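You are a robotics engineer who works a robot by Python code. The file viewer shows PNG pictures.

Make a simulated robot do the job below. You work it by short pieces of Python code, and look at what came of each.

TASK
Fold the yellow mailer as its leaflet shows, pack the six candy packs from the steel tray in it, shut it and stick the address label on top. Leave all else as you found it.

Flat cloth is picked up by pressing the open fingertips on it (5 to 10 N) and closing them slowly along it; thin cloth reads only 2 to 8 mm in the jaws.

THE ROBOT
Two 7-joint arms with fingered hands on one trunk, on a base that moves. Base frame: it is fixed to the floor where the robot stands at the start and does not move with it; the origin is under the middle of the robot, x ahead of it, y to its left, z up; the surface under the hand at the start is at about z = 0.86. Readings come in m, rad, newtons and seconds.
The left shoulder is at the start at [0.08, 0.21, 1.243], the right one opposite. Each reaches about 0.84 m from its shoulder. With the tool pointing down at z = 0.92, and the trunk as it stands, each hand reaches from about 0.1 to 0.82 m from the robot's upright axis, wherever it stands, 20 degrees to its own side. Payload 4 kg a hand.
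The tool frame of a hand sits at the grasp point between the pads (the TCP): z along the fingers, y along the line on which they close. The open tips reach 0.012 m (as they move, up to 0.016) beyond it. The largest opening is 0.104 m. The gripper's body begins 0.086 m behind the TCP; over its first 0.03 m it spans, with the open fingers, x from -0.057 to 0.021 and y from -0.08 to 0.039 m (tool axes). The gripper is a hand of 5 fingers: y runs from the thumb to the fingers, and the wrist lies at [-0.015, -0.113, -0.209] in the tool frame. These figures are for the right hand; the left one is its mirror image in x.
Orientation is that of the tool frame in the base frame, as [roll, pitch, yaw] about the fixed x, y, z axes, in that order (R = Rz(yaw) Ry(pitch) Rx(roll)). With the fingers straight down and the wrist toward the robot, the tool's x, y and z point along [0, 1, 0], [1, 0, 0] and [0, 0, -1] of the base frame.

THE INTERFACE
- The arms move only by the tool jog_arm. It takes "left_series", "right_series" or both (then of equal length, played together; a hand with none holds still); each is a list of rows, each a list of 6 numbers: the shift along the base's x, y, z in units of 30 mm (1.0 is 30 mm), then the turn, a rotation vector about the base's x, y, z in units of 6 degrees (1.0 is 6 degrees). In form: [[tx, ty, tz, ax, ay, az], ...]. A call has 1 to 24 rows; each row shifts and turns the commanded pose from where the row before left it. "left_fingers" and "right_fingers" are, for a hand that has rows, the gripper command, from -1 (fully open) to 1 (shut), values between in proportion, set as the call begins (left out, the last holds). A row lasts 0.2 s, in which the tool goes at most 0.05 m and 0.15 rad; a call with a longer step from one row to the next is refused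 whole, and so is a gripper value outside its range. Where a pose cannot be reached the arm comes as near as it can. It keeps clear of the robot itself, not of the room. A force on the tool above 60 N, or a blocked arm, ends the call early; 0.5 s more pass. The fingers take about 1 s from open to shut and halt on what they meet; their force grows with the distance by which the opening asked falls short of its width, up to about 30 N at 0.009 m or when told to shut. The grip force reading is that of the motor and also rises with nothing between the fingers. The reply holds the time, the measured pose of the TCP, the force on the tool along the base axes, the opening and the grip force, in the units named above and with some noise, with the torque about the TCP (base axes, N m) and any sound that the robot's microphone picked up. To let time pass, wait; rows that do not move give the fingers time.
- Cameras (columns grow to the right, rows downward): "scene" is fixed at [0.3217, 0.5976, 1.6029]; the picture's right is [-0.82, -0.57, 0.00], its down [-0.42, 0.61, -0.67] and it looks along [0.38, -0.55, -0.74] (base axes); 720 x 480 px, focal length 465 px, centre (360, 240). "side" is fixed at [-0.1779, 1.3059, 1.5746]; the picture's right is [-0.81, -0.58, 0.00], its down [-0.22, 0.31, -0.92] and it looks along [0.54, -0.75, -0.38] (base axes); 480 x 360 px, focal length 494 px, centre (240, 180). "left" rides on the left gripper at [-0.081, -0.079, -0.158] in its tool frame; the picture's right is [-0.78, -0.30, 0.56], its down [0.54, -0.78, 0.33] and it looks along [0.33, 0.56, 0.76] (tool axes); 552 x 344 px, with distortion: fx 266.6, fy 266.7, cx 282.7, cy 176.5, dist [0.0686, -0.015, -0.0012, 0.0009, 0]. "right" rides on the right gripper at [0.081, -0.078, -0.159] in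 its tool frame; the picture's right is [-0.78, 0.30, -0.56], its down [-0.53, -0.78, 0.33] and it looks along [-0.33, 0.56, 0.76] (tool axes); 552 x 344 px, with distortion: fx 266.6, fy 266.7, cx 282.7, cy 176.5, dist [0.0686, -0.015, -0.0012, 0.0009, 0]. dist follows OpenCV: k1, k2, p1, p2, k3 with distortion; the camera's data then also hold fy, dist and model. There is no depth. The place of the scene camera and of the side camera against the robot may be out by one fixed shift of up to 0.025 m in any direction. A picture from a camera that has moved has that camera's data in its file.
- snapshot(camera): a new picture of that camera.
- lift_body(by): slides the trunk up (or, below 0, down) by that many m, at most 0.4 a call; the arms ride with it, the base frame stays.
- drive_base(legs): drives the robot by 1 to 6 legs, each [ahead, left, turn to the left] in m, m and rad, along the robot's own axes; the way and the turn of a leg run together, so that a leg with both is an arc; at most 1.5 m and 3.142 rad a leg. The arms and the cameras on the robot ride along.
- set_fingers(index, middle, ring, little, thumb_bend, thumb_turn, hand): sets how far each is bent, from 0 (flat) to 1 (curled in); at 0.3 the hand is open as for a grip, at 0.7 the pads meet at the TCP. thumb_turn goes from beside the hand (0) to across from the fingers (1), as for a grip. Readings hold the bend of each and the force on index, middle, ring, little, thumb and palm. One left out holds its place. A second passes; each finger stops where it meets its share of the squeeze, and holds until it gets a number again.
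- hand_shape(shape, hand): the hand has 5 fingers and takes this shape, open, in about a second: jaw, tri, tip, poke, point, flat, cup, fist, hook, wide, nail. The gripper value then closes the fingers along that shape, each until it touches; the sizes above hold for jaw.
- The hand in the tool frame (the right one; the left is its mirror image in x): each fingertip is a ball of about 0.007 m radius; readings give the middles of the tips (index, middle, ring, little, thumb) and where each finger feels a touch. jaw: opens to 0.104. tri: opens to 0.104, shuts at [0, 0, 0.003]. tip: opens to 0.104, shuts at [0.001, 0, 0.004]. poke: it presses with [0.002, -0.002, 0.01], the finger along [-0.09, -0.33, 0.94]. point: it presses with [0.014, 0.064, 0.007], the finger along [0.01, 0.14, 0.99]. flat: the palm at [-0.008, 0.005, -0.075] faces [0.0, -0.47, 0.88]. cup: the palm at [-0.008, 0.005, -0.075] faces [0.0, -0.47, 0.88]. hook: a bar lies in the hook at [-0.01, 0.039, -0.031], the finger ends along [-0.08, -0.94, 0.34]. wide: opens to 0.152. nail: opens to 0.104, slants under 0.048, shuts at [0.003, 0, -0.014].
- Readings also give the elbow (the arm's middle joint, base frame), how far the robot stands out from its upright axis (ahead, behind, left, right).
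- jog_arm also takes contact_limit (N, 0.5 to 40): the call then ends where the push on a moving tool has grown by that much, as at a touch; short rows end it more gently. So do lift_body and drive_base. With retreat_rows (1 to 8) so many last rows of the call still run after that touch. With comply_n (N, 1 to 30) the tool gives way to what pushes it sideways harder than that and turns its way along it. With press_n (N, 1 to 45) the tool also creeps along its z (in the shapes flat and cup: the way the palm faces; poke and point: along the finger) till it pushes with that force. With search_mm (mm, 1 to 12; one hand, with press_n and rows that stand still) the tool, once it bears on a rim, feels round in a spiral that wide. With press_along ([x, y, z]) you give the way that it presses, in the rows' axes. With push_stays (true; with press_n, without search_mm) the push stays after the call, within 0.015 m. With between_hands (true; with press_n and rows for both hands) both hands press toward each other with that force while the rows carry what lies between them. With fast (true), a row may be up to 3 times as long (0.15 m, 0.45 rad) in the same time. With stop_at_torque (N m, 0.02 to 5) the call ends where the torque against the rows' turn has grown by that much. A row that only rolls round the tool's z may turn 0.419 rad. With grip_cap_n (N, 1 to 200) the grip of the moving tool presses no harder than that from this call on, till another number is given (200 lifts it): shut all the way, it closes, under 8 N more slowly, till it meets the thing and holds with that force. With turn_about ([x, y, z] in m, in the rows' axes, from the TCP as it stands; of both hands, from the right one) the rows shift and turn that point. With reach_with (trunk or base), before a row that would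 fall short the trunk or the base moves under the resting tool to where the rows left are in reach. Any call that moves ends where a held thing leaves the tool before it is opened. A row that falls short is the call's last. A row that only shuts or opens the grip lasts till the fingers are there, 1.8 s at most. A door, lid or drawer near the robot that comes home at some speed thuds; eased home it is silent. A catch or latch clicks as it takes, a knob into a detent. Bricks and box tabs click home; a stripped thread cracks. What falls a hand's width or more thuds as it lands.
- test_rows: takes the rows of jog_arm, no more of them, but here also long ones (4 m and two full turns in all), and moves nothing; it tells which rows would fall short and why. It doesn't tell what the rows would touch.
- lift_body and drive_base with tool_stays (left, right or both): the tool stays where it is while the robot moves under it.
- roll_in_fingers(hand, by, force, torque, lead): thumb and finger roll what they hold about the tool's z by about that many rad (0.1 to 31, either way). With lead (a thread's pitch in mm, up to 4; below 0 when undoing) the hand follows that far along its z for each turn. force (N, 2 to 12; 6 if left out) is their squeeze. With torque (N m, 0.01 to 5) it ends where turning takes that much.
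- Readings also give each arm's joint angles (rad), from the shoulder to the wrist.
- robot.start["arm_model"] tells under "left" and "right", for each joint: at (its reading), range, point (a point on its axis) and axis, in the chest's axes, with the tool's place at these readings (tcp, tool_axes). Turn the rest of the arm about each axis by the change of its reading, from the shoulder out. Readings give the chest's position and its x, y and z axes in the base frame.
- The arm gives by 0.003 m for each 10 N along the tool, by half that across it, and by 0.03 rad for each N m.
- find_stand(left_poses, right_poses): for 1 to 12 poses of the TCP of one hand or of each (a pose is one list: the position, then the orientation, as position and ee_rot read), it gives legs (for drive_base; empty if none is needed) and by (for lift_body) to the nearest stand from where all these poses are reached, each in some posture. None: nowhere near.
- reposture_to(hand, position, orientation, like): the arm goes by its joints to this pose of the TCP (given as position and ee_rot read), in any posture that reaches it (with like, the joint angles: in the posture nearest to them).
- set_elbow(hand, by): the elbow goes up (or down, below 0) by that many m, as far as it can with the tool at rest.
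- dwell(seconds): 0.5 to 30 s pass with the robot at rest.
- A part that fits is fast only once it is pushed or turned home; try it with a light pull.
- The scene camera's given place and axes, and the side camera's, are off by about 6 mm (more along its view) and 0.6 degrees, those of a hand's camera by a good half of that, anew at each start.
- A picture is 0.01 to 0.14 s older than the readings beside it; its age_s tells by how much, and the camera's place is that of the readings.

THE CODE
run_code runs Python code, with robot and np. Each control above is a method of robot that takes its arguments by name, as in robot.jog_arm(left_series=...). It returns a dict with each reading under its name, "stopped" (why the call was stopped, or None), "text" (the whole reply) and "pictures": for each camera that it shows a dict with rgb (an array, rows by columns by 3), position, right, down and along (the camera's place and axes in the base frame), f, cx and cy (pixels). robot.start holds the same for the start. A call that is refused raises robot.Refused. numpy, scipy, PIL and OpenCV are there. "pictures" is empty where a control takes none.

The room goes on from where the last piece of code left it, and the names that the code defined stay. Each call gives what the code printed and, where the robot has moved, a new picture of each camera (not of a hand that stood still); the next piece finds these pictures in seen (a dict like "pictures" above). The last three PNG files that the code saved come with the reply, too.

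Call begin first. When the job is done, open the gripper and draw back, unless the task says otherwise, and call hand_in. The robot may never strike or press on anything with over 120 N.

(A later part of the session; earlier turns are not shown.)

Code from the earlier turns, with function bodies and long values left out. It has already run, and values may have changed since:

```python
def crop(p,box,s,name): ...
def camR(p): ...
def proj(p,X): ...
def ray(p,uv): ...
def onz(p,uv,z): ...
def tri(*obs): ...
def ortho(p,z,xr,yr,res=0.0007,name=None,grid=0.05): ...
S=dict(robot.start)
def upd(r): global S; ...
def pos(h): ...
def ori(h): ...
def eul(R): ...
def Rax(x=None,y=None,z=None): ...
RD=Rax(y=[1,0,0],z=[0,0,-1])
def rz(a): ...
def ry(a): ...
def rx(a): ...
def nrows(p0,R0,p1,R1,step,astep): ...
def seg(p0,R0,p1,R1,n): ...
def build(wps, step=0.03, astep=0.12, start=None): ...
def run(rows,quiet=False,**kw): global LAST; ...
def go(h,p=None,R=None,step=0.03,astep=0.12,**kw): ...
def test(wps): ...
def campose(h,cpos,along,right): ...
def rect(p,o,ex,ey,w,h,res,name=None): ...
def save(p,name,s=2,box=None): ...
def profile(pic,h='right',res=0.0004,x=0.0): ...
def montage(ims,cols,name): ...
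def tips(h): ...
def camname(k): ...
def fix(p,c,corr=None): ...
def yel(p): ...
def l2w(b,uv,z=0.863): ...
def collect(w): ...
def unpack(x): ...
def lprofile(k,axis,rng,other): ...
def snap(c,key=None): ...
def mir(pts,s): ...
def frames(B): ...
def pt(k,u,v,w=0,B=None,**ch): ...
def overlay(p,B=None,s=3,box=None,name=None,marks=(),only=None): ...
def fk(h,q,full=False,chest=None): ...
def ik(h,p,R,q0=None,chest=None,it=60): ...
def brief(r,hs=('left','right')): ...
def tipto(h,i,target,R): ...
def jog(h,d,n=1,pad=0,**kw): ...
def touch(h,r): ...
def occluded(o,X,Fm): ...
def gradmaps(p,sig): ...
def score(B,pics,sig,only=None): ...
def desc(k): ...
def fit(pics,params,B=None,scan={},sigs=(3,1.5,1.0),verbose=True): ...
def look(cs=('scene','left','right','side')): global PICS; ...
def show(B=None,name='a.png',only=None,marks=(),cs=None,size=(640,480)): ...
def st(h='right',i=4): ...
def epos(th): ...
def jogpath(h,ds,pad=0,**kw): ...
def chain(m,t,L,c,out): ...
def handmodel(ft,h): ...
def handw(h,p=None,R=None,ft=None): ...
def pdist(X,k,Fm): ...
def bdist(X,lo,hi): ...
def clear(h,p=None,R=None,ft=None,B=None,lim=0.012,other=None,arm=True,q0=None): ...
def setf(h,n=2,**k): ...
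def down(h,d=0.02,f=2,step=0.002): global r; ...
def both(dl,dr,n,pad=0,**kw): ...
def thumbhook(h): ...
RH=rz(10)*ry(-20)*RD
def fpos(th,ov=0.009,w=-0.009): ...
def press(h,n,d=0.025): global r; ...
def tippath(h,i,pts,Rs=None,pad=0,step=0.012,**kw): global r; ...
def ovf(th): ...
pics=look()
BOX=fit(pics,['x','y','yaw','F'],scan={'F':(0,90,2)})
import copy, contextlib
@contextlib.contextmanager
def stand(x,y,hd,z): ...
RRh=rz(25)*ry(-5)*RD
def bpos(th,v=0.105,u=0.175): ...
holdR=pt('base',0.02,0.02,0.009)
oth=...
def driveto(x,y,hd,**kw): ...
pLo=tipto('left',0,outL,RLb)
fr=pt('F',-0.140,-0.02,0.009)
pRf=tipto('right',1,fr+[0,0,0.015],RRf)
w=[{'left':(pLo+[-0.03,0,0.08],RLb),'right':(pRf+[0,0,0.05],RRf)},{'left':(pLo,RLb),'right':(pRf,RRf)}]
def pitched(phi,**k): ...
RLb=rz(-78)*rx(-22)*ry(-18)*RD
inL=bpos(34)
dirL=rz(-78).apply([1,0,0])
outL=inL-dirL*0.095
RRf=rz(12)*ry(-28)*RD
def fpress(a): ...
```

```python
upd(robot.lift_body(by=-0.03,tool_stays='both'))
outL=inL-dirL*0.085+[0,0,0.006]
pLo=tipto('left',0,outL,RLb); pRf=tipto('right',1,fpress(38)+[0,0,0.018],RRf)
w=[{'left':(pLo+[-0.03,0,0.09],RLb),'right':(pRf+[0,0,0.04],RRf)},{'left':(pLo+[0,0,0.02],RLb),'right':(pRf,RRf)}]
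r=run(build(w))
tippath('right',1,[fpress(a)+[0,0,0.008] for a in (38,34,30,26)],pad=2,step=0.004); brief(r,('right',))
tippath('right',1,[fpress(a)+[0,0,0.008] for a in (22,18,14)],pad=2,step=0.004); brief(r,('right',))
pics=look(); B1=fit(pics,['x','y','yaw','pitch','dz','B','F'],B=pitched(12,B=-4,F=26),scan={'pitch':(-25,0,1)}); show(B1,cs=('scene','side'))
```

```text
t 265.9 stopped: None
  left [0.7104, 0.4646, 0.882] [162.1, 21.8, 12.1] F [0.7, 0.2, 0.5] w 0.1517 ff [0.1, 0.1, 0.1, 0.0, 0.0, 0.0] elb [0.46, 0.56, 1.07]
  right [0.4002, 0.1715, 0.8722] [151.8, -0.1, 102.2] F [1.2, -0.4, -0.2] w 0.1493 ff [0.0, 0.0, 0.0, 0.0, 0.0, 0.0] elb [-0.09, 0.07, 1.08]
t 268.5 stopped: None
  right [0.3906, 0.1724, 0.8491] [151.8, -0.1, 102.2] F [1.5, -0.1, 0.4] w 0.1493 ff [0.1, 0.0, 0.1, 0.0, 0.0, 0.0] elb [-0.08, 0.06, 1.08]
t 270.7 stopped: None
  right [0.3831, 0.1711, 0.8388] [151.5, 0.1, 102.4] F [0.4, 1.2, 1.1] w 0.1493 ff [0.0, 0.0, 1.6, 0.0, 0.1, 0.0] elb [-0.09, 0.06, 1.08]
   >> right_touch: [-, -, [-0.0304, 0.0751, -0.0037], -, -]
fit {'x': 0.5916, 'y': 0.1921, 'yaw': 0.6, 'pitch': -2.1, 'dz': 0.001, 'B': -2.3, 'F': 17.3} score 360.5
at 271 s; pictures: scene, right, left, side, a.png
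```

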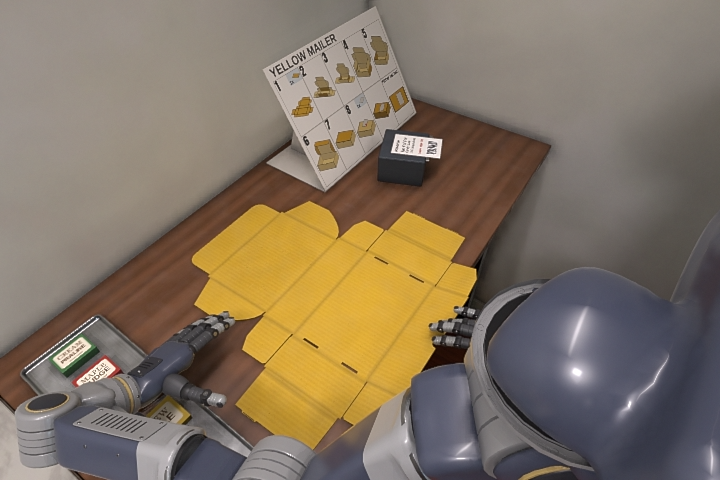

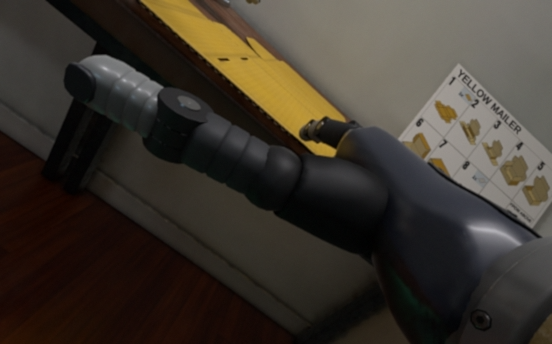

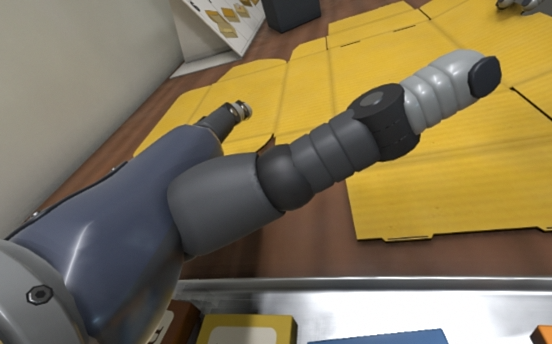

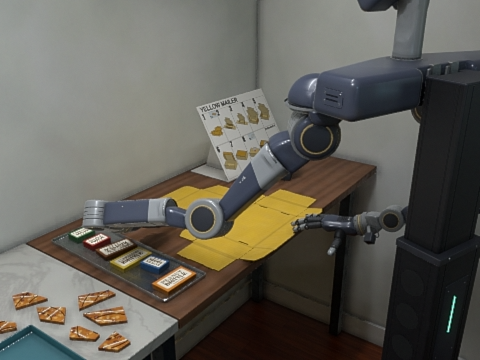

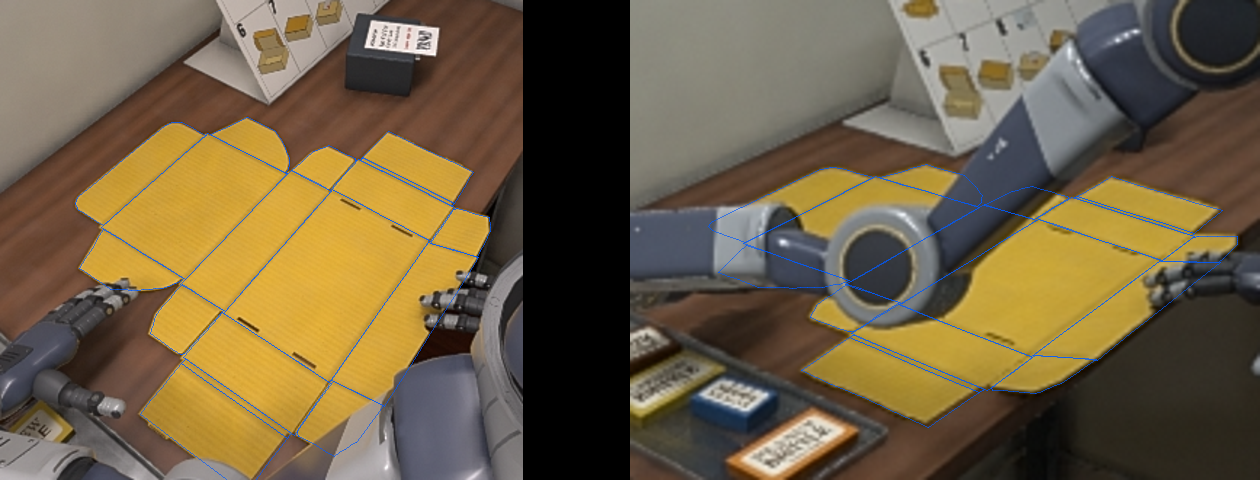

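```python
for dz in (0.005,0.005,0.005):
    r=jog('right',(-0.001,0,-dz),n=2,pad=2); print(tips('right')[2].round(4),S['right_finger forces'],S['right_ft_force'])
    if max(S['right_finger forces'])>4: break
pics=look(); B1=fit(pics,['x','y','yaw','pitch','dz','B','F'],B=pitched(6,B=-4,F=12),scan={'pitch':(-25,0,1)}); show(B1,cs=('scene','left'))
```

```text
[0.4539 0.1549 0.8784] [0.1, 0.1, 1.5, 0.1, 0.0, 0.1] [0.3, 0.3, 1.4]
[0.4548 0.1521 0.8775] [0.9, 0.1, 0.0, 0.1, 0.0, 0.0] [-0.6, -0.2, 0.5]
[0.4549 0.1563 0.8778] [0.9, 0.0, 0.0, 0.0, 0.0, 0.1] [0.0, -1.0, -0.5]
fit {'x': 0.5916, 'y': 0.1936, 'yaw': 0.6, 'pitch': -1.2, 'dz': 0.0033, 'B': -1.8, 'F': 7.4} score 342.7
at 275 s; pictures: scene, right, side, a.png
```

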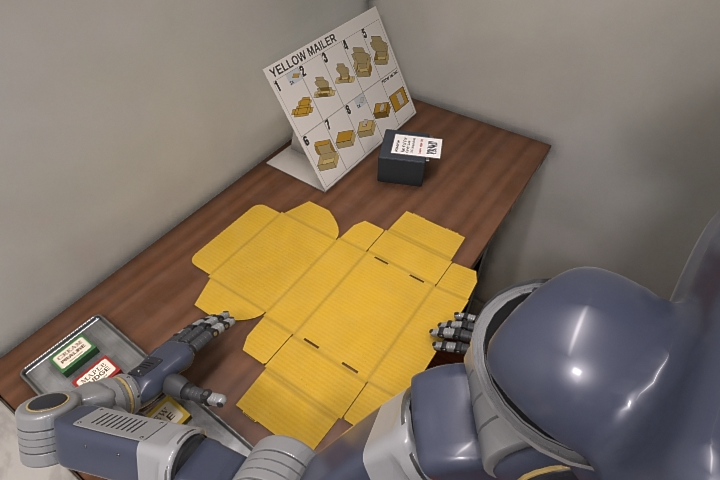

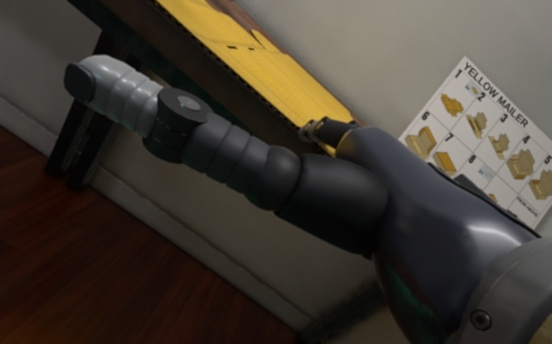

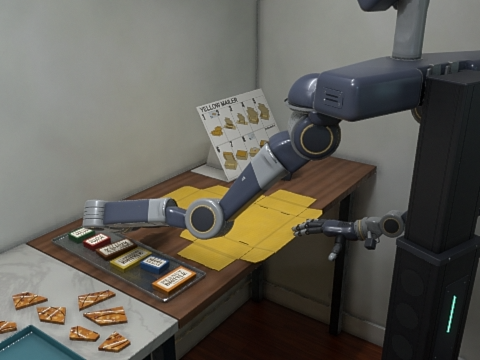

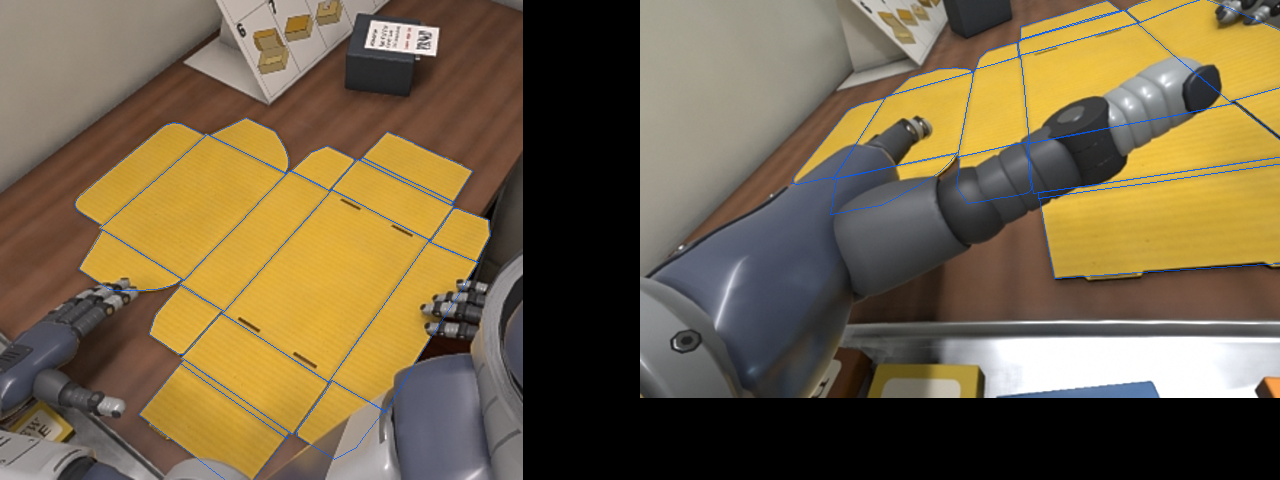

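```python
brief(r,('right',)); print(S['right_fingertips'],S['right_bend']); print(tips('right').round(4))
for dz in (0.008,0.008,0.01,0.015,0.015):
    r=jog('right',(0.002,0,dz),n=2,pad=2); print(tips('right')[:3,2].round(4),S['right_finger forces'])
pics=look(); BOX=fit(pics,['x','y','yaw','F'],scan={'F':(0,60,2)})
```

```text
t 274.9 stopped: None
  right [0.38, 0.1696, 0.822] [151.8, 0.1, 102.2] F [0.0, -1.0, -0.5] w 0.1491 ff [0.9, 0.0, 0.0, 0.0, 0.0, 0.1] elb [-0.08, 0.06, 1.07]
   >> right_touch: [[0.0095, 0.0877, -0.0085], -, -, -, -]
[[0.0083, 0.0835, -0.0123], [-0.0107, 0.0967, -0.0111], [-0.0289, 0.0884, -0.0158], [-0.053, 0.0767, -0.0362], [0.1082, -0.0284, -0.0798]] [0.12, 0.07, 0.09, 0.0, 0.29, 0.02]
[[0.4445 0.1921 0.8723]
 [0.4604 0.1761 0.8775]
 [0.4549 0.1563 0.8778]
 [0.4405 0.1285 0.8902]
 [0.2958 0.2621 0.8788]]
[0.8786 0.8854 0.8766] [0.1, 0.2, 1.2, 0.0, 0.0, 0.0]
[0.8878 0.8945 0.8879] [0.0, 0.0, 0.0, 0.0, 0.0, 0.0]
[0.8961 0.9028 0.8962] [0.0, 0.0, 0.0, 0.1, 0.0, 0.0]
[0.9128 0.9195 0.9129] [0.0, 0.0, 0.0, 0.1, 0.0, 0.1]
[0.9283 0.935  0.9284] [0.0, 0.0, 0.0, 0.0, 0.0, 0.0]
fit {'x': 0.5915, 'y': 0.1904, 'yaw': 0.8, 'F': 12.5} score 327.2
at 281 s; pictures: scene, right, side
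```

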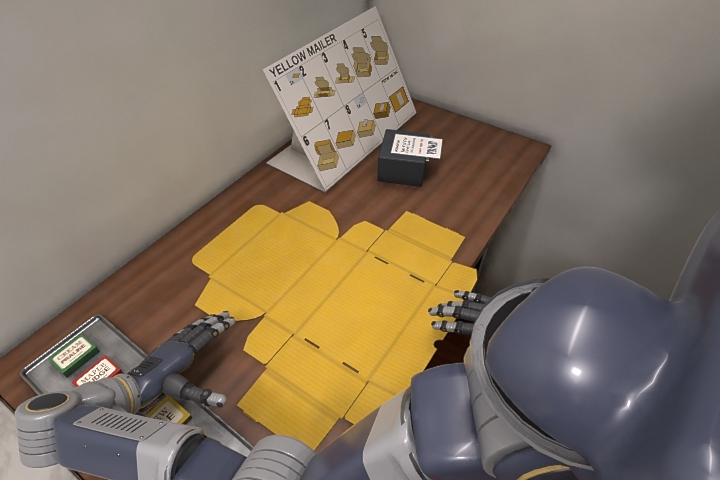

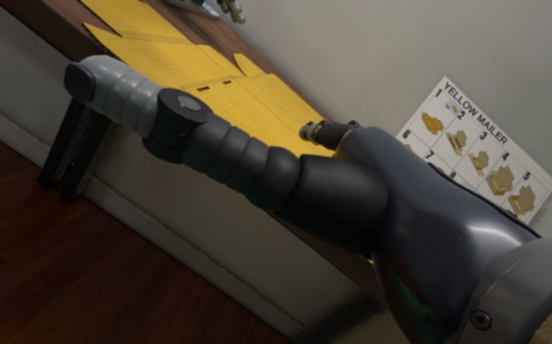

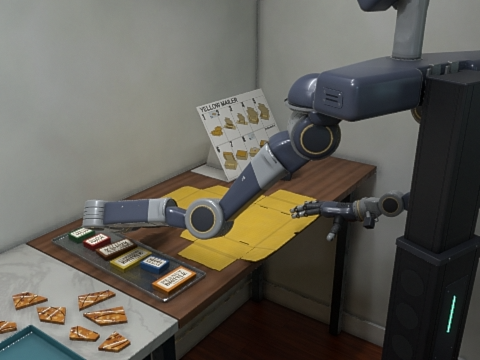

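```python
r=both((-0.03,-0.03,0.07),(0.05,-0.08,0.08),6)
for h in ('left','right'): upd(robot.hand_shape(shape='poke',hand=h))
upd(robot.dwell(seconds=1))
RL=rz(-20)*RD; RR=rz(10)*RD
tl=pt('base',0.090,0.228); tr=pt('base',0.090,-0.228); tl[2]=tr[2]=0.868
pl=tipto('left',0,tl,RL); pr_=tipto('right',0,tr,RR)
print(clear('left',pl,RL,lim=0.02)); print(clear('right',pr_,RR,lim=0.02))
r=run(build([{'left':(pl+[0,0,0.07],RL),'right':(pr_+[0,0,0.07],RR)},{'left':(pl+[0,0,0.012],RL),'right':(pr_+[0,0,0.012],RR)}]))
down('left'); st('left',0); down('right'); st('right',0)
r=both((-0.012,0,-0.001),(-0.012,0,-0.001),4)
r=both((0.594-tips('left')[0,0],0,-0.0005),(0.594-tips('right')[0,0],0,-0.0005),20); brief(r)
r=both((0.006,0,0.08),(0.006,0,0.08),5)
pics=look(); BOX.update(yaw=0); BOX=fit(pics,['x','y','yaw','F'],scan={'x':(0.5,0.6,0.002)},sigs=(5,3,1.5,1))
```

```text
table/iD:1 IL/iD:8 eBL/tM:16
table/iD:1 IR/iD:8
t 289.8 stopped: None
  left [0.6976, 0.4174, 0.8734] [179.9, -0.1, 70.0] F [0.9, 0.3, 0.2] w 0.0 ff [0.1, 0.0, 0.0, 0.0, 0.1, 0.0] elb [0.31, 0.46, 0.98]
  right [0.6839, -0.0353, 0.8814] [-179.8, -0.1, 99.9] F [-0.7, 0.2, -0.6] w 0.0 ff [0.1, 0.0, 0.0, 0.1, 0.0, 0.0] elb [0.29, 0.02, 1.01]
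[0.6838 0.4163 0.8678] [0.7, 0.0, 0.2] 0.0 None stopped in row 6 (left hand): the force on the tool changed by as much as was asked; the commanded pose now lies on the row's line, as far along as the tool got
[ 0.6838 -0.0351  0.8678] [-0.9, 0.6, 0.7] 1.0  [[0.0051, 0.0036, 0.0106], -, -, -, -] stopped in row 9 (right hand): the force on the tool changed by as much as was asked; the commanded pose now lies on the row's line, as far along as the tool got
t 299.5 stopped: None
  left [0.6074, 0.4162, 0.8701] [179.3, -0.3, 70.0] F [3.6, 0.3, 8.3] w 0.0 ff [9.1, 0.0, 0.0, 0.0, 0.1, 0.0] elb [0.23, 0.37, 0.98]
  right [0.5906, -0.037, 0.872] [-179.9, -0.2, 99.9] F [1.2, 0.1, 1.6] w 0.0 ff [2.1, 0.0, 0.0, 0.1, 0.0, 0.0] elb [0.21, 0.02, 0.98]
   >> left_touch: [[-0.0052, 0.0002, 0.0097], -, -, -, -]
   >> right_touch: [[0.0024, -0.0003, 0.0086], -, -, -, -]
fit {'x': 0.521, 'y': 0.1943, 'yaw': -1.0, 'F': 10.8} score 310.4
at 301 s; pictures: scene, right, left, side
```

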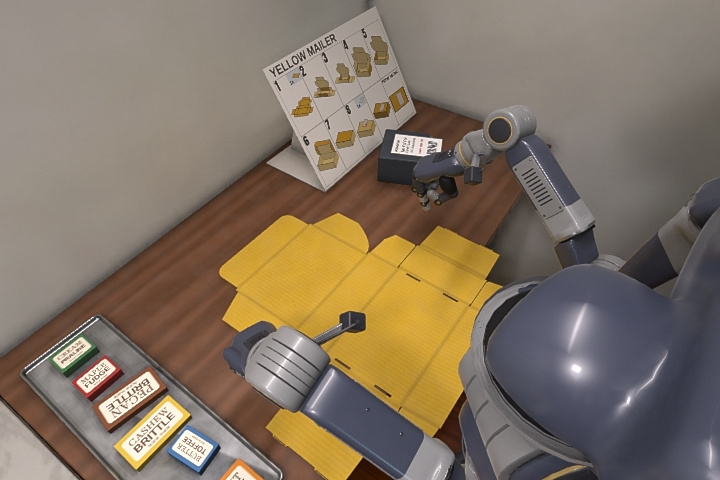

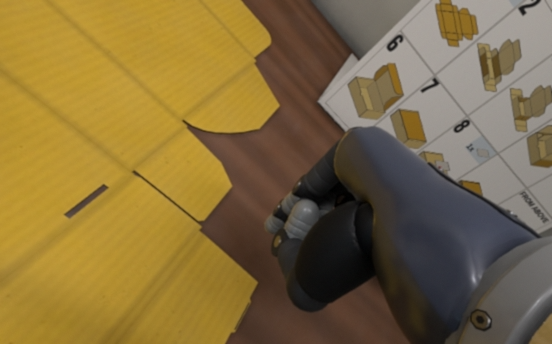

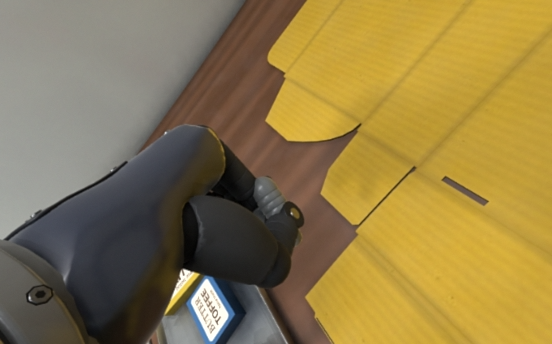

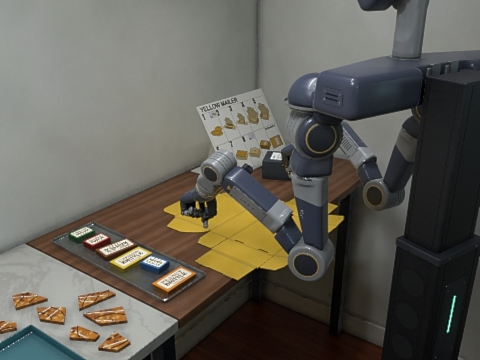

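```python
driveto(0.075,0.25,-20,tool_stays='both')
for h in ('left','right'): upd(robot.hand_shape(shape='jaw',hand=h))
setf('left',3,index=0.0,middle=0.0,ring=0.0,little=0.0,thumb_bend=0.3,thumb_turn=0.0)
setf('right',2,thumb_bend=0.3,thumb_turn=0.0)
print(S['left_fingertips'],S['right_fingertips'])
XE=0.476
def tipped(phi,**k):
    f=np.radians(phi); d=BOX['x']-XE; return dict(BOX,pitch=-phi,dz=d*np.sin(f),x=XE+d*np.cos(f),**k)
inL=bpos(34); outL=inL-dirL*0.085+[0,0,0.006]
RRh=rz(0)*ry(-12)*RD
lev=lambda phi: pt('base',-0.068,0.0,0.009,B=tipped(phi))
for phi in (0,12,24):
    Bt=tipped(phi,B=-5*(phi>0))
    print(phi,lev(phi).round(4),'R:',clear('right',tipto('right',1,lev(phi),RRh),RRh,B=Bt,lim=0.015),'| L:',clear('left',tipto('left',0,outL,RLb),RLb,B=Bt,lim=0.015))
print('in',clear('left',tipto('left',0,inL,RLb),RLb,B=Bt,lim=0.02))
holdR=pt('base',0.025,0.01,0.009); print('hold',clear('right',tipto('right',1,holdR,RRh),RRh,B=dict(BOX,B=128),other=(tipto('left',0,bpos(128),RLb),RLb),lim=0.03))
```

```text
stand [0.0797, 0.2511, -0.351] [0.0814, 0.2509, 1.2711] None
[[-0.0118, 0.096, -0.0251], [0.0103, 0.1057, -0.0188], [0.0318, 0.0982, -0.0246], [0.0535, 0.0778, -0.038], [-0.1077, -0.029, -0.0797]] [[0.0065, 0.0567, 0.0036], [-0.0108, 0.0596, 0.0047], [-0.0272, 0.0595, -0.0006], [-0.0417, 0.057, -0.0182], [0.0967, -0.0432, -0.0504]]
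0 [0.453  0.1955 0.8705] R: base/mD:1 F/iD:3 | L: 
12 [0.4517 0.1955 0.8655] R: base/mD:0 F/iD:4 | L: eBL/iD:13
24 [0.4514 0.1955 0.8604] R: base/mD:0 F/iD:5 | L: 
in WL/iP:7 lid/iM:19 eBL/iP:19
hold base/mD:1 table/mD:4 lid/rP:5 B/mP:8 F/tD:30
at 311 s; pictures: scene, right, left, side
```

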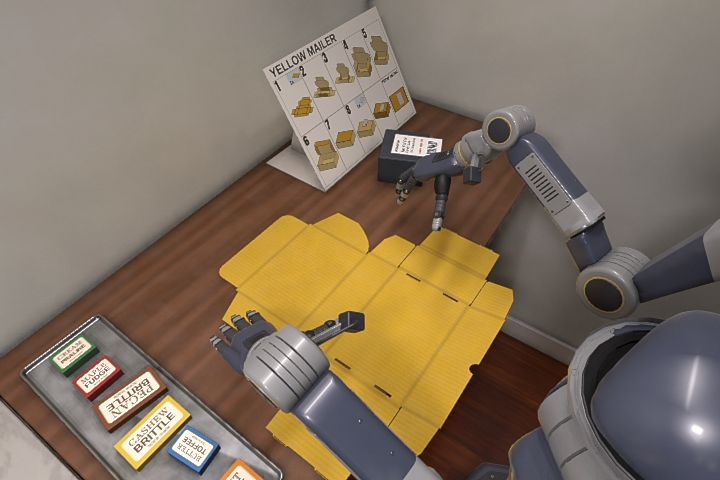

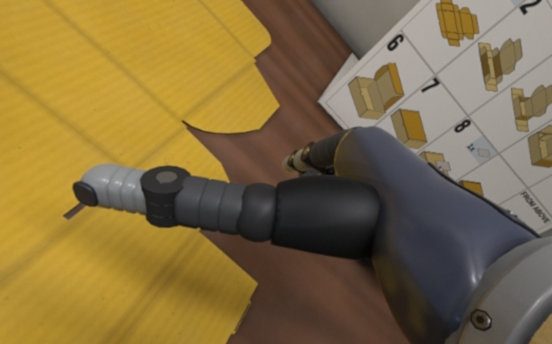

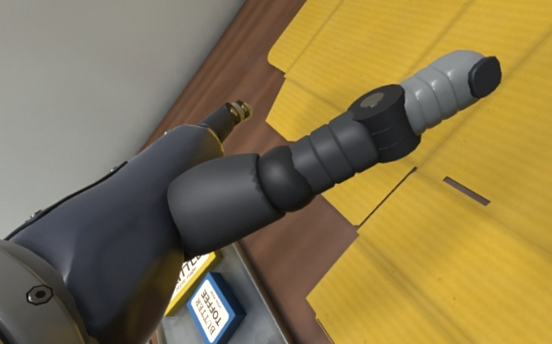

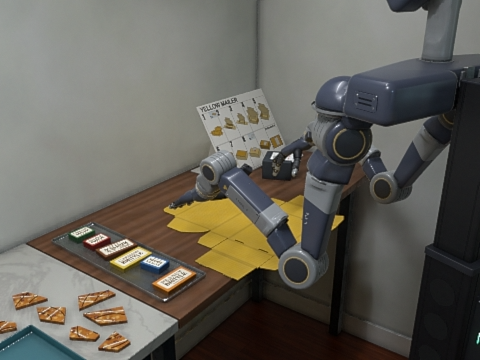

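```python
setf('right',1,thumb_bend=0.3,thumb_turn=0.0)
pLo=tipto('left',0,outL,RLb); pR=tipto('right',1,lev(0),RRh)
w=[{'left':(pLo+[-0.02,0,0.09],RLb),'right':(pR+[0,0,0.07],RRh)},{'left':(pLo+[0,0,0.015],RLb),'right':(pR+[0,0,0.01],RRh)}]
r=run(build(w))
r=go('right',pR,RRh,step=0.003,quiet=True); st('right',1)
for i in range(4):
    r=jog('right',(-0.0004,0,-0.002),n=2,pad=2); print(tips('right')[1].round(4),S['right_finger forces'],S['right_ft_force'])
pics=look(); B1=dict(max((tipped(ph,B=-4) for ph in range(0,30,1)),key=lambda B:score(B,pics,2.0))); B1=fit(pics,['x','y','yaw','pitch','dz','B'],B=B1); show(B1,cs=('scene','side'))
```

```text
t 315.0 stopped: None
  left [0.6443, 0.4595, 0.8743] [162.1, 22.2, 11.9] F [-0.5, 0.1, 0.2] w 0.1521 ff [0.0, 0.0, 0.1, 0.0, 0.0, 0.0] elb [0.4, 0.55, 1.06]
  right [0.3949, 0.2056, 0.8728] [168.0, 0.1, 90.0] F [-0.1, -0.8, 0.2] w 0.1419 ff [0.0, 0.0, 0.1, 0.1, 0.1, 0.0] elb [0.03, -0.01, 0.98]
[0.4534 0.1946 0.871 ] [0.7, -0.1, -0.8] 0.0 None None
[0.4527 0.1965 0.8683] [0.0, 0.6, 0.0, 0.1, 0.0, 0.0] [0.8, -0.4, 1.2]
[0.4522 0.1955 0.8707] [0.3, 2.6, 0.0, 0.0, 0.0, 0.1] [-0.3, -0.8, 3.0]
[0.4526 0.1951 0.8703] [0.5, 4.8, 0.0, 0.0, 0.0, 0.0] [-1.0, -0.3, 7.1]
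[0.4542 0.195  0.8714] [0.7, 5.4, 0.0, 0.0, 0.0, 0.0] [-1.9, 0.3, 6.1]
fit {'x': 0.52, 'y': 0.1946, 'yaw': -1.2, 'pitch': -0.9, 'dz': 0.003, 'B': -1.3} score 384.6
at 320 s; pictures: scene, right, left, side, a.png
```

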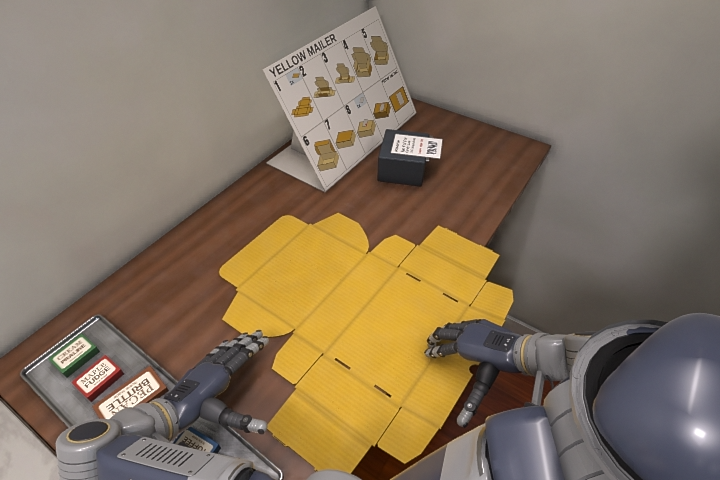

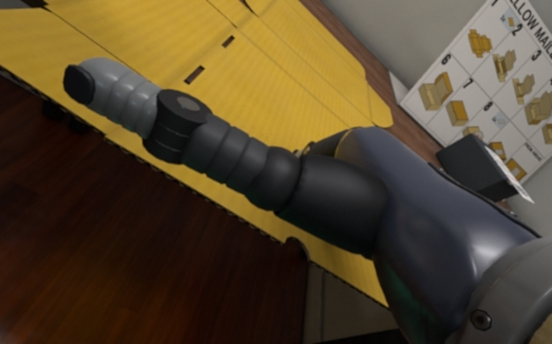

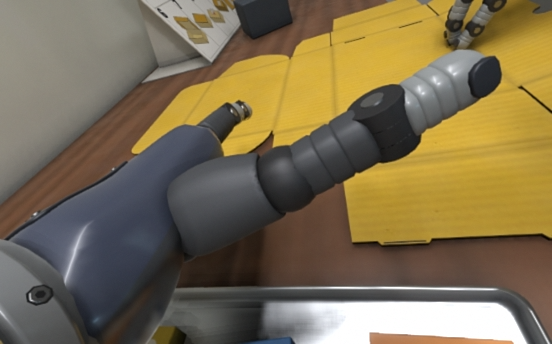

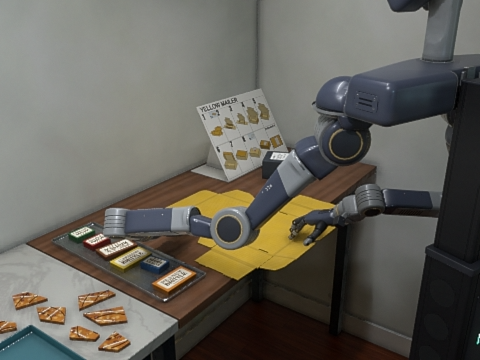

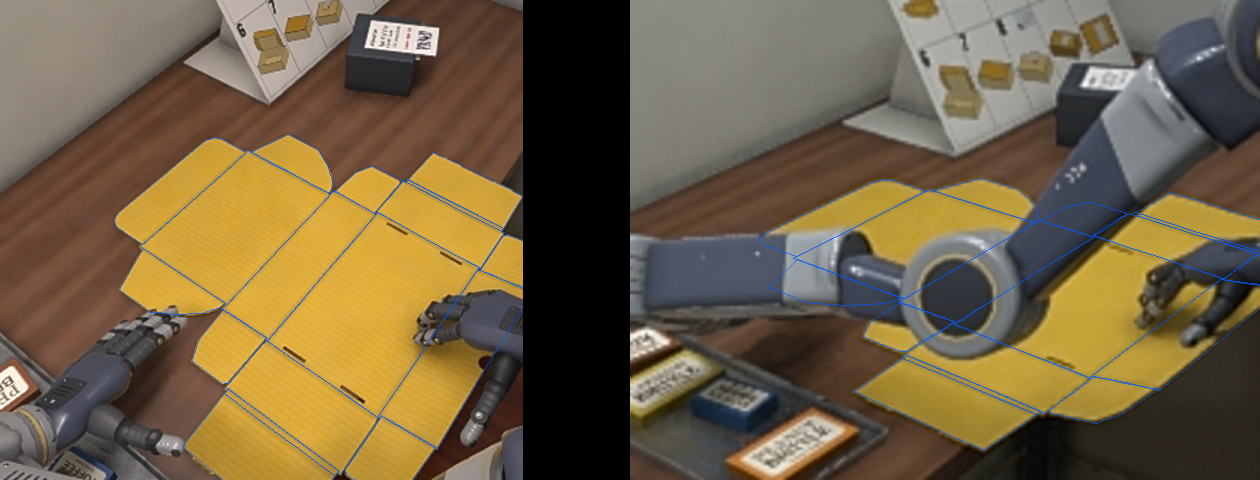

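```python
for i in range(5):
    r=jog('right',(-0.002,0,-0.003),n=2,pad=2); print(tips('right')[1].round(4),S['right_finger forces'],S['right_ft_force'],S['right_fingertips'][1])
    if tips('right')[1,2]<0.862 or S['right_ft_force'][2]>16: break
pics=look(); B1=dict(max((tipped(ph,B=-4) for ph in range(0,30,1)),key=lambda B:score(B,pics,2.0))); B1=fit(pics,['x','y','yaw','pitch','dz','B'],B=B1); show(B1,cs=('scene','side'))
```

```text
[0.452  0.1946 0.8666] [0.7, 6.4, 0.1, 0.1, 0.0, 0.1] [-0.2, -0.9, 6.8] [-0.0112, 0.0634, 0.0031]
[0.4518 0.1956 0.8653] [0.0, 7.0, 0.1, 0.0, 0.0, 0.1] [-1.3, 0.4, 7.1] [-0.0114, 0.0634, 0.002]
[0.4503 0.1953 0.8635] [0.0, 6.4, 0.0, 0.0, 0.1, 0.0] [-0.6, 0.1, 6.0] [-0.0118, 0.0648, 0.0023]
[0.4453 0.1969 0.8553] [0.0, 3.9, 0.1, 0.0, 0.1, 0.0] [-0.1, 0.5, 3.7] [-0.0107, 0.0623, 0.0035]
fit {'x': 0.5093, 'y': 0.1967, 'yaw': -1.3, 'pitch': -31.7, 'dz': 0.0268, 'B': -1.5} score 348.9
at 324 s; pictures: scene, right, side, a.png
```

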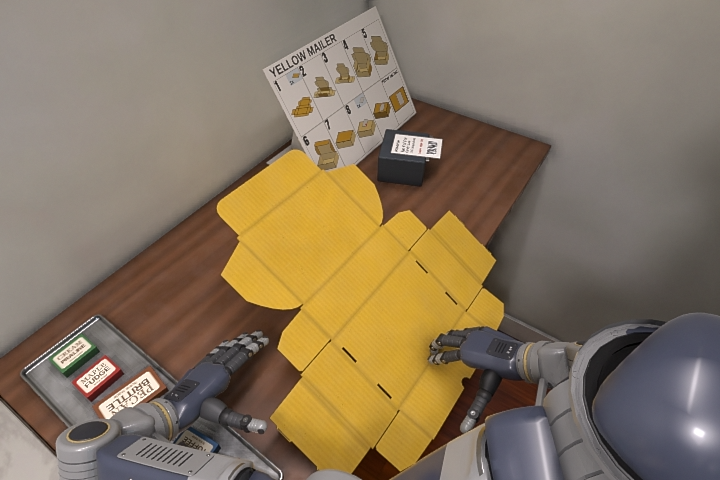

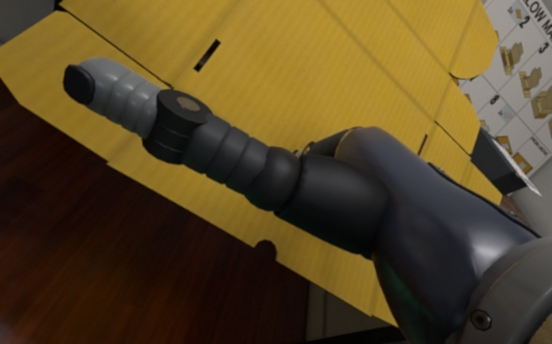

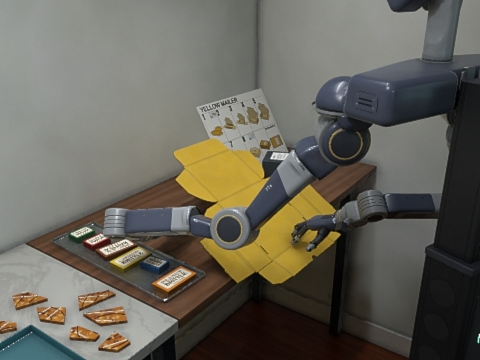

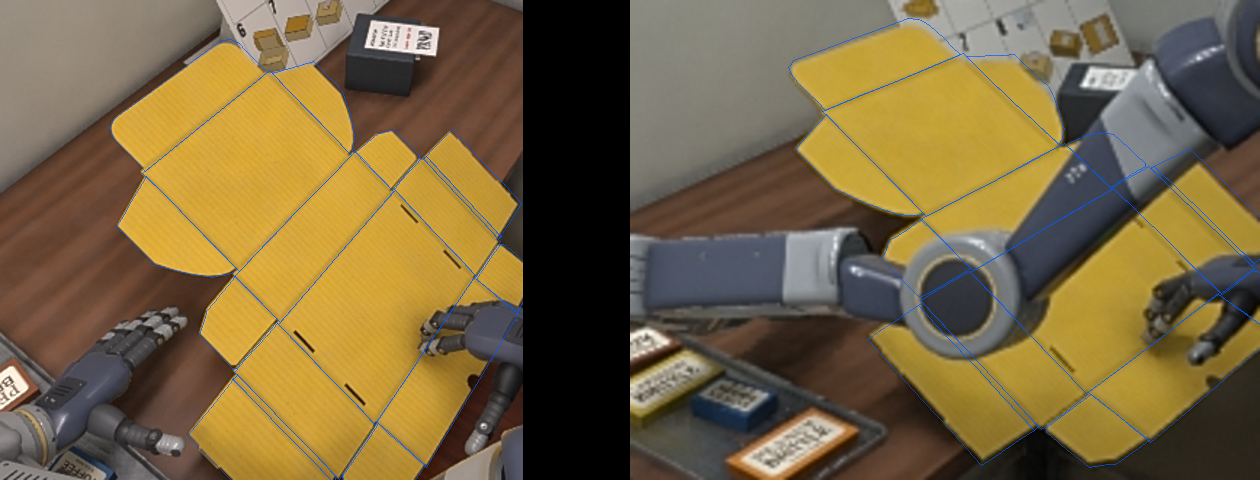

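```python
BOX.update(x=0.519,y=0.195,yaw=-1.2)
inL=bpos(34,v=0.098)
for s in (0.08,0.05,0.02,0): print(s,clear('left',tipto('left',0,inL-dirL*s+[0,0,0.004],RLb),RLb,B=B1,lim=0.02))
tippath('left',0,[inL-dirL*0.06+[0,0,0.006],inL],[RLb]*2); st('left',0)
for i in range(5):
    r=jog('right',(0.001,0,0.003),n=2,pad=1); print(tips('right')[1].round(4),S['right_finger forces'],S['left_finger forces'])
pics=look(); B1=fit(pics,['x','y','yaw','pitch','roll','dz','B'],B=dict(max((tipped(ph,B=-2) for ph in range(0,34,1)),key=lambda B:score(B,pics,2.0)),roll=0)); show(B1,cs=('scene','side'))
```

```text
0.08 packs/palm:17
0.05 
0.02 
0 
[0.6833 0.2893 0.9049] [-0.1, 0.0, -1.1] 0.0 None None
[0.444  0.1971 0.8571] [0.0, 3.9, 0.0, 0.0, 0.1, 0.1] [0.0, 0.1, 0.1, 0.1, 0.1, 0.0]
[0.4433 0.1967 0.8604] [0.0, 4.0, 0.1, 0.0, 0.0, 0.0] [0.0, 0.0, 0.0, 0.0, 0.0, 0.0]
[0.4428 0.1954 0.8606] [0.1, 3.1, 0.0, 0.0, 0.0, 0.0] [0.2, 0.1, 0.0, 0.0, 0.0, 0.1]
[0.4459 0.1955 0.8627] [0.0, 0.1, 0.1, 0.1, 0.0, 0.1] [0.5, 0.1, 0.1, 0.0, 0.1, 0.0]
[0.4471 0.1946 0.865 ] [0.1, 0.0, 0.1, 0.0, 0.0, 0.1] [0.5, 0.0, 0.1, 0.0, 0.0, 0.0]
fit {'x': 0.5079, 'y': 0.1923, 'yaw': -1.9, 'pitch': -18.3, 'roll': 1.5, 'dz': 0.0164, 'B': -1.6} score 283.9
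at 332 s; pictures: scene, right, left, side, a.png
```

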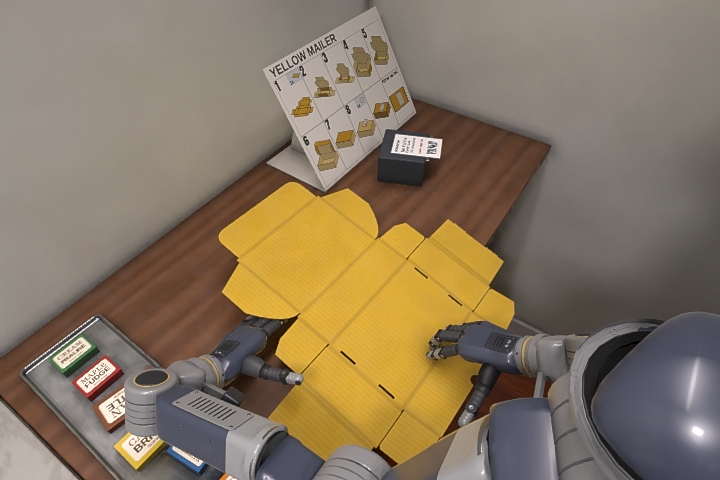

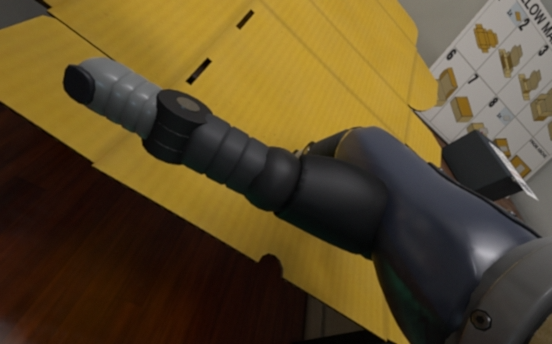

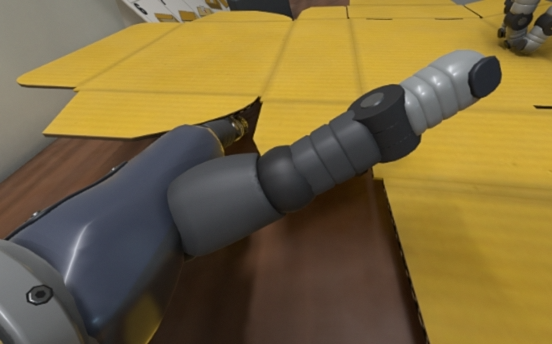

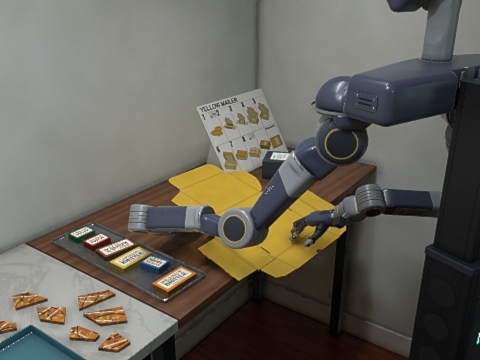

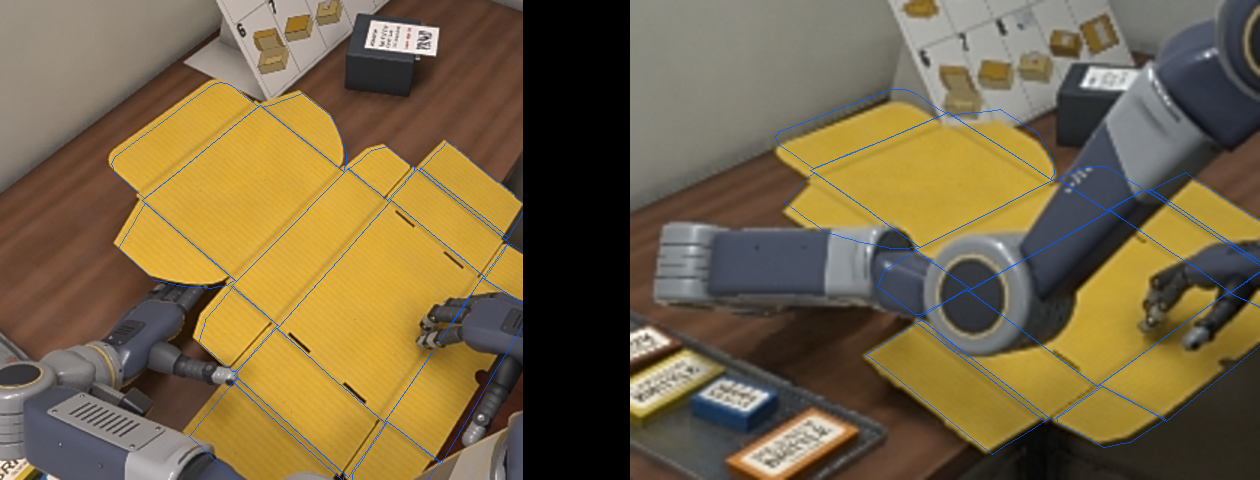

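```python
tippath('right',1,[(0.45,0.196,0.885),(0.527,0.205,0.905),(0.527,0.205,0.888)],[RRh]*3)
for i in range(7):
    r=jog('right',(-0.0005,0,-0.005),n=2,pad=1); print(tips('right')[1].round(4),S['right_finger forces'],S['right_ft_force'],'| L',tips('left')[0].round(4),S['left_finger forces'])
    if S['right_ft_force'][2]>17: break
pics=look(); BOX=fit(pics,['x','y','yaw','B','lid','WL','F'],scan={'B':(10,50,2)}); show(cs=('scene','left'))
```

```text
[0.5279 0.2044 0.8856] [0.1, 0.0, 0.1, 0.1, 0.0, 0.0] [-0.1, 0.3, -0.8] | L [0.6832 0.2892 0.9056] [0.1, 0.1, 0.1, 0.0, 0.0, 0.0]
[0.5269 0.206  0.8799] [0.1, 0.0, 0.0, 0.0, 0.1, 0.1] [0.7, 0.1, -0.3] | L [0.6832 0.2892 0.9055] [0.0, 0.0, 0.0, 0.0, 0.1, 0.0]
[0.5255 0.2049 0.8744] [0.0, 0.1, 0.0, 0.1, 0.0, 0.0] [-0.2, 0.3, -0.2] | L [0.6832 0.2892 0.9055] [0.1, 0.1, 0.0, 0.0, 0.0, 0.0]
[0.5253 0.2068 0.869 ] [0.1, 1.0, 0.0, 0.0, 0.0, 0.0] [-0.2, -0.1, 1.6] | L [0.6832 0.2892 0.9056] [0.0, 0.1, 0.0, 0.0, 0.1, 0.1]
[0.5255 0.207  0.8705] [0.7, 5.8, 0.1, 0.0, 0.0, 0.1] [-2.5, -1.2, 6.3] | L [0.6826 0.2891 0.9058] [0.0, 0.0, 0.1, 0.0, 0.1, 0.1]
[0.5256 0.206  0.8706] [1.1, 9.5, 0.1, 0.0, 0.0, 0.0] [-2.6, -1.2, 10.7] | L [0.6825 0.2893 0.9062] [0.1, 0.1, 0.1, 0.0, 0.0, 0.0]
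[0.5271 0.2064 0.8693] [2.1, 13.7, 0.0, 0.0, 0.1, 0.0] [-6.0, -1.4, 15.1] | L [0.6814 0.2892 0.9061] [0.0, 0.1, 0.0, 0.0, 0.0, 0.0]
fit {'x': 0.5139, 'y': 0.177, 'yaw': -15.4, 'B': 1.1, 'lid': -1.2, 'WL': -0.2, 'F': 58.3} score 290.9
at 340 s; pictures: scene, right, left, side, a.png
```

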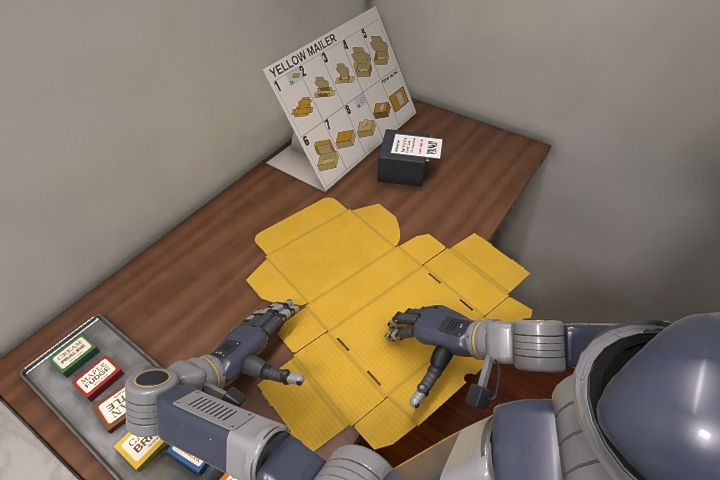

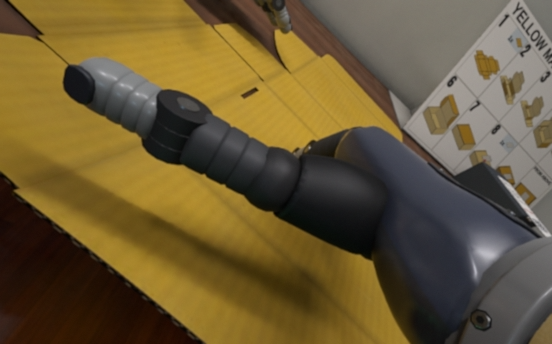

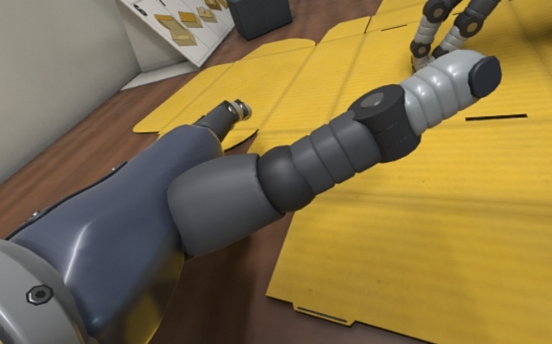

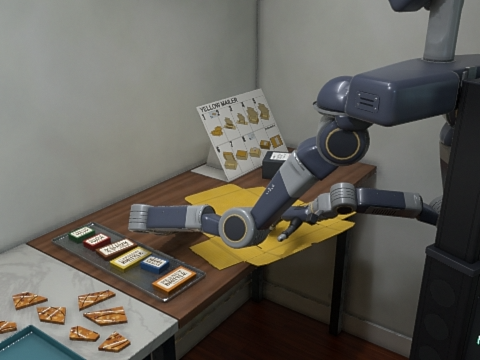

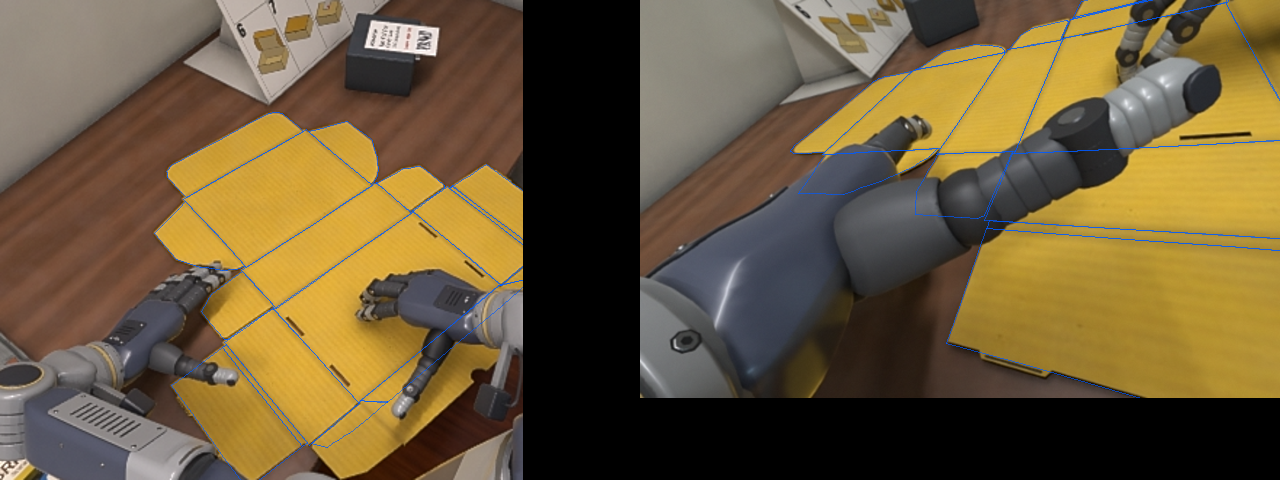

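```python
BOX.update(B=0,lid=0,WL=0,F=10); BOX=fit(pics,['x','y','yaw','F'])
r=jog('right',(0.001,0,0.009),n=3,pad=2); print(S['right_ft_force'],S['right_finger forces'])
r=jog('left',(-0.01,0.02,0.09),n=5)
upd(robot.hand_shape(shape='jaw',hand='left')); upd(robot.dwell(seconds=1)); upd(robot.hand_shape(shape='poke',hand='left')); upd(robot.dwell(seconds=1)); print(S['left_fingertips'])
RL=rz(-25)*RD
tl=pt('base',0.090,0.235); tl[2]=0.868; pl=tipto('left',0,tl,RL); print(tl,clear('left',pl,RL,lim=0.02))
r=run(build([{'left':(pl+[0,0,0.09],RL)},{'left':(pl+[0,0,0.012],RL)}]),quiet=True)
down('left'); st('left',0)
piv=tips('right')[1]; c0=pt('base',0.078,0.235); c0[2]=0
def arcpt(a): 
    p=piv*[1,1,0]+rz(a).apply(c0-piv*[1,1,0]); return p
cur=tips('left')[0]*[1,1,0]; ds=[]
for a in np.arange(0,16.1,1): ds.append(arcpt(a)-cur); cur=arcpt(a)
r=jogpath('left',ds); brief(r)
r=jog('left',(0.008,0,0.07),n=5)
pics=look(); BOX=fit(pics,['x','y','yaw','F'],B=dict(BOX,x=0.522,y=0.175),scan={'yaw':(-16,6,1)},sigs=(5,3,1.5,1)); show(cs=('scene','left'))
```

```text
fit {'x': 0.5142, 'y': 0.177, 'yaw': -15.5, 'F': 13.4} score 333.1
[-0.6, -1.0, 5.4] [0.1, 4.3, 0.0, 0.0, 0.0, 0.0]
[[-0.0025, 0.0008, 0.0031], [0.009, -0.0036, -0.0474], [0.0246, -0.0069, -0.0553], [0.0369, -0.0097, -0.0609], [-0.0062, -0.0031, -0.0411]]
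[0.66359593 0.37951193 0.868     ] table/iD:1 IL/iD:8
[0.6655 0.3818 0.8694] [-0.3, 0.0, 1.0] 1.0  [[-0.0054, 0.0054, 0.0124], -, -, -, -] stopped in row 8 (left hand): the force on the tool changed by as much as was asked; the commanded pose now lies on the row's line, as far along as the tool got
t 355.9 stopped: None
  left [0.5979, 0.4145, 0.8705] [-179.9, 0.0, 65.0] F [0.4, -0.4, 0.0] w 0.0 ff [0.1, 0.1, 0.1, 0.0, 0.1, 0.0] elb [0.22, 0.43, 0.97]
  right [0.4658, 0.2171, 0.8596] [166.7, 0.1, 90.0] F [-0.2, -0.3, 2.9] w 0.1427 ff [0.0, 2.6, 0.1, 0.0, 0.1, 0.0] elb [0.08, 0.02, 0.97]
   >> right_touch: [-, [-0.0086, 0.0639, 0.011], -, -, -]
fit {'x': 0.5058, 'y': 0.1749, 'yaw': -2.1, 'F': 12.0} score 312.0
at 357 s; pictures: scene, right, left, side, a.png
```

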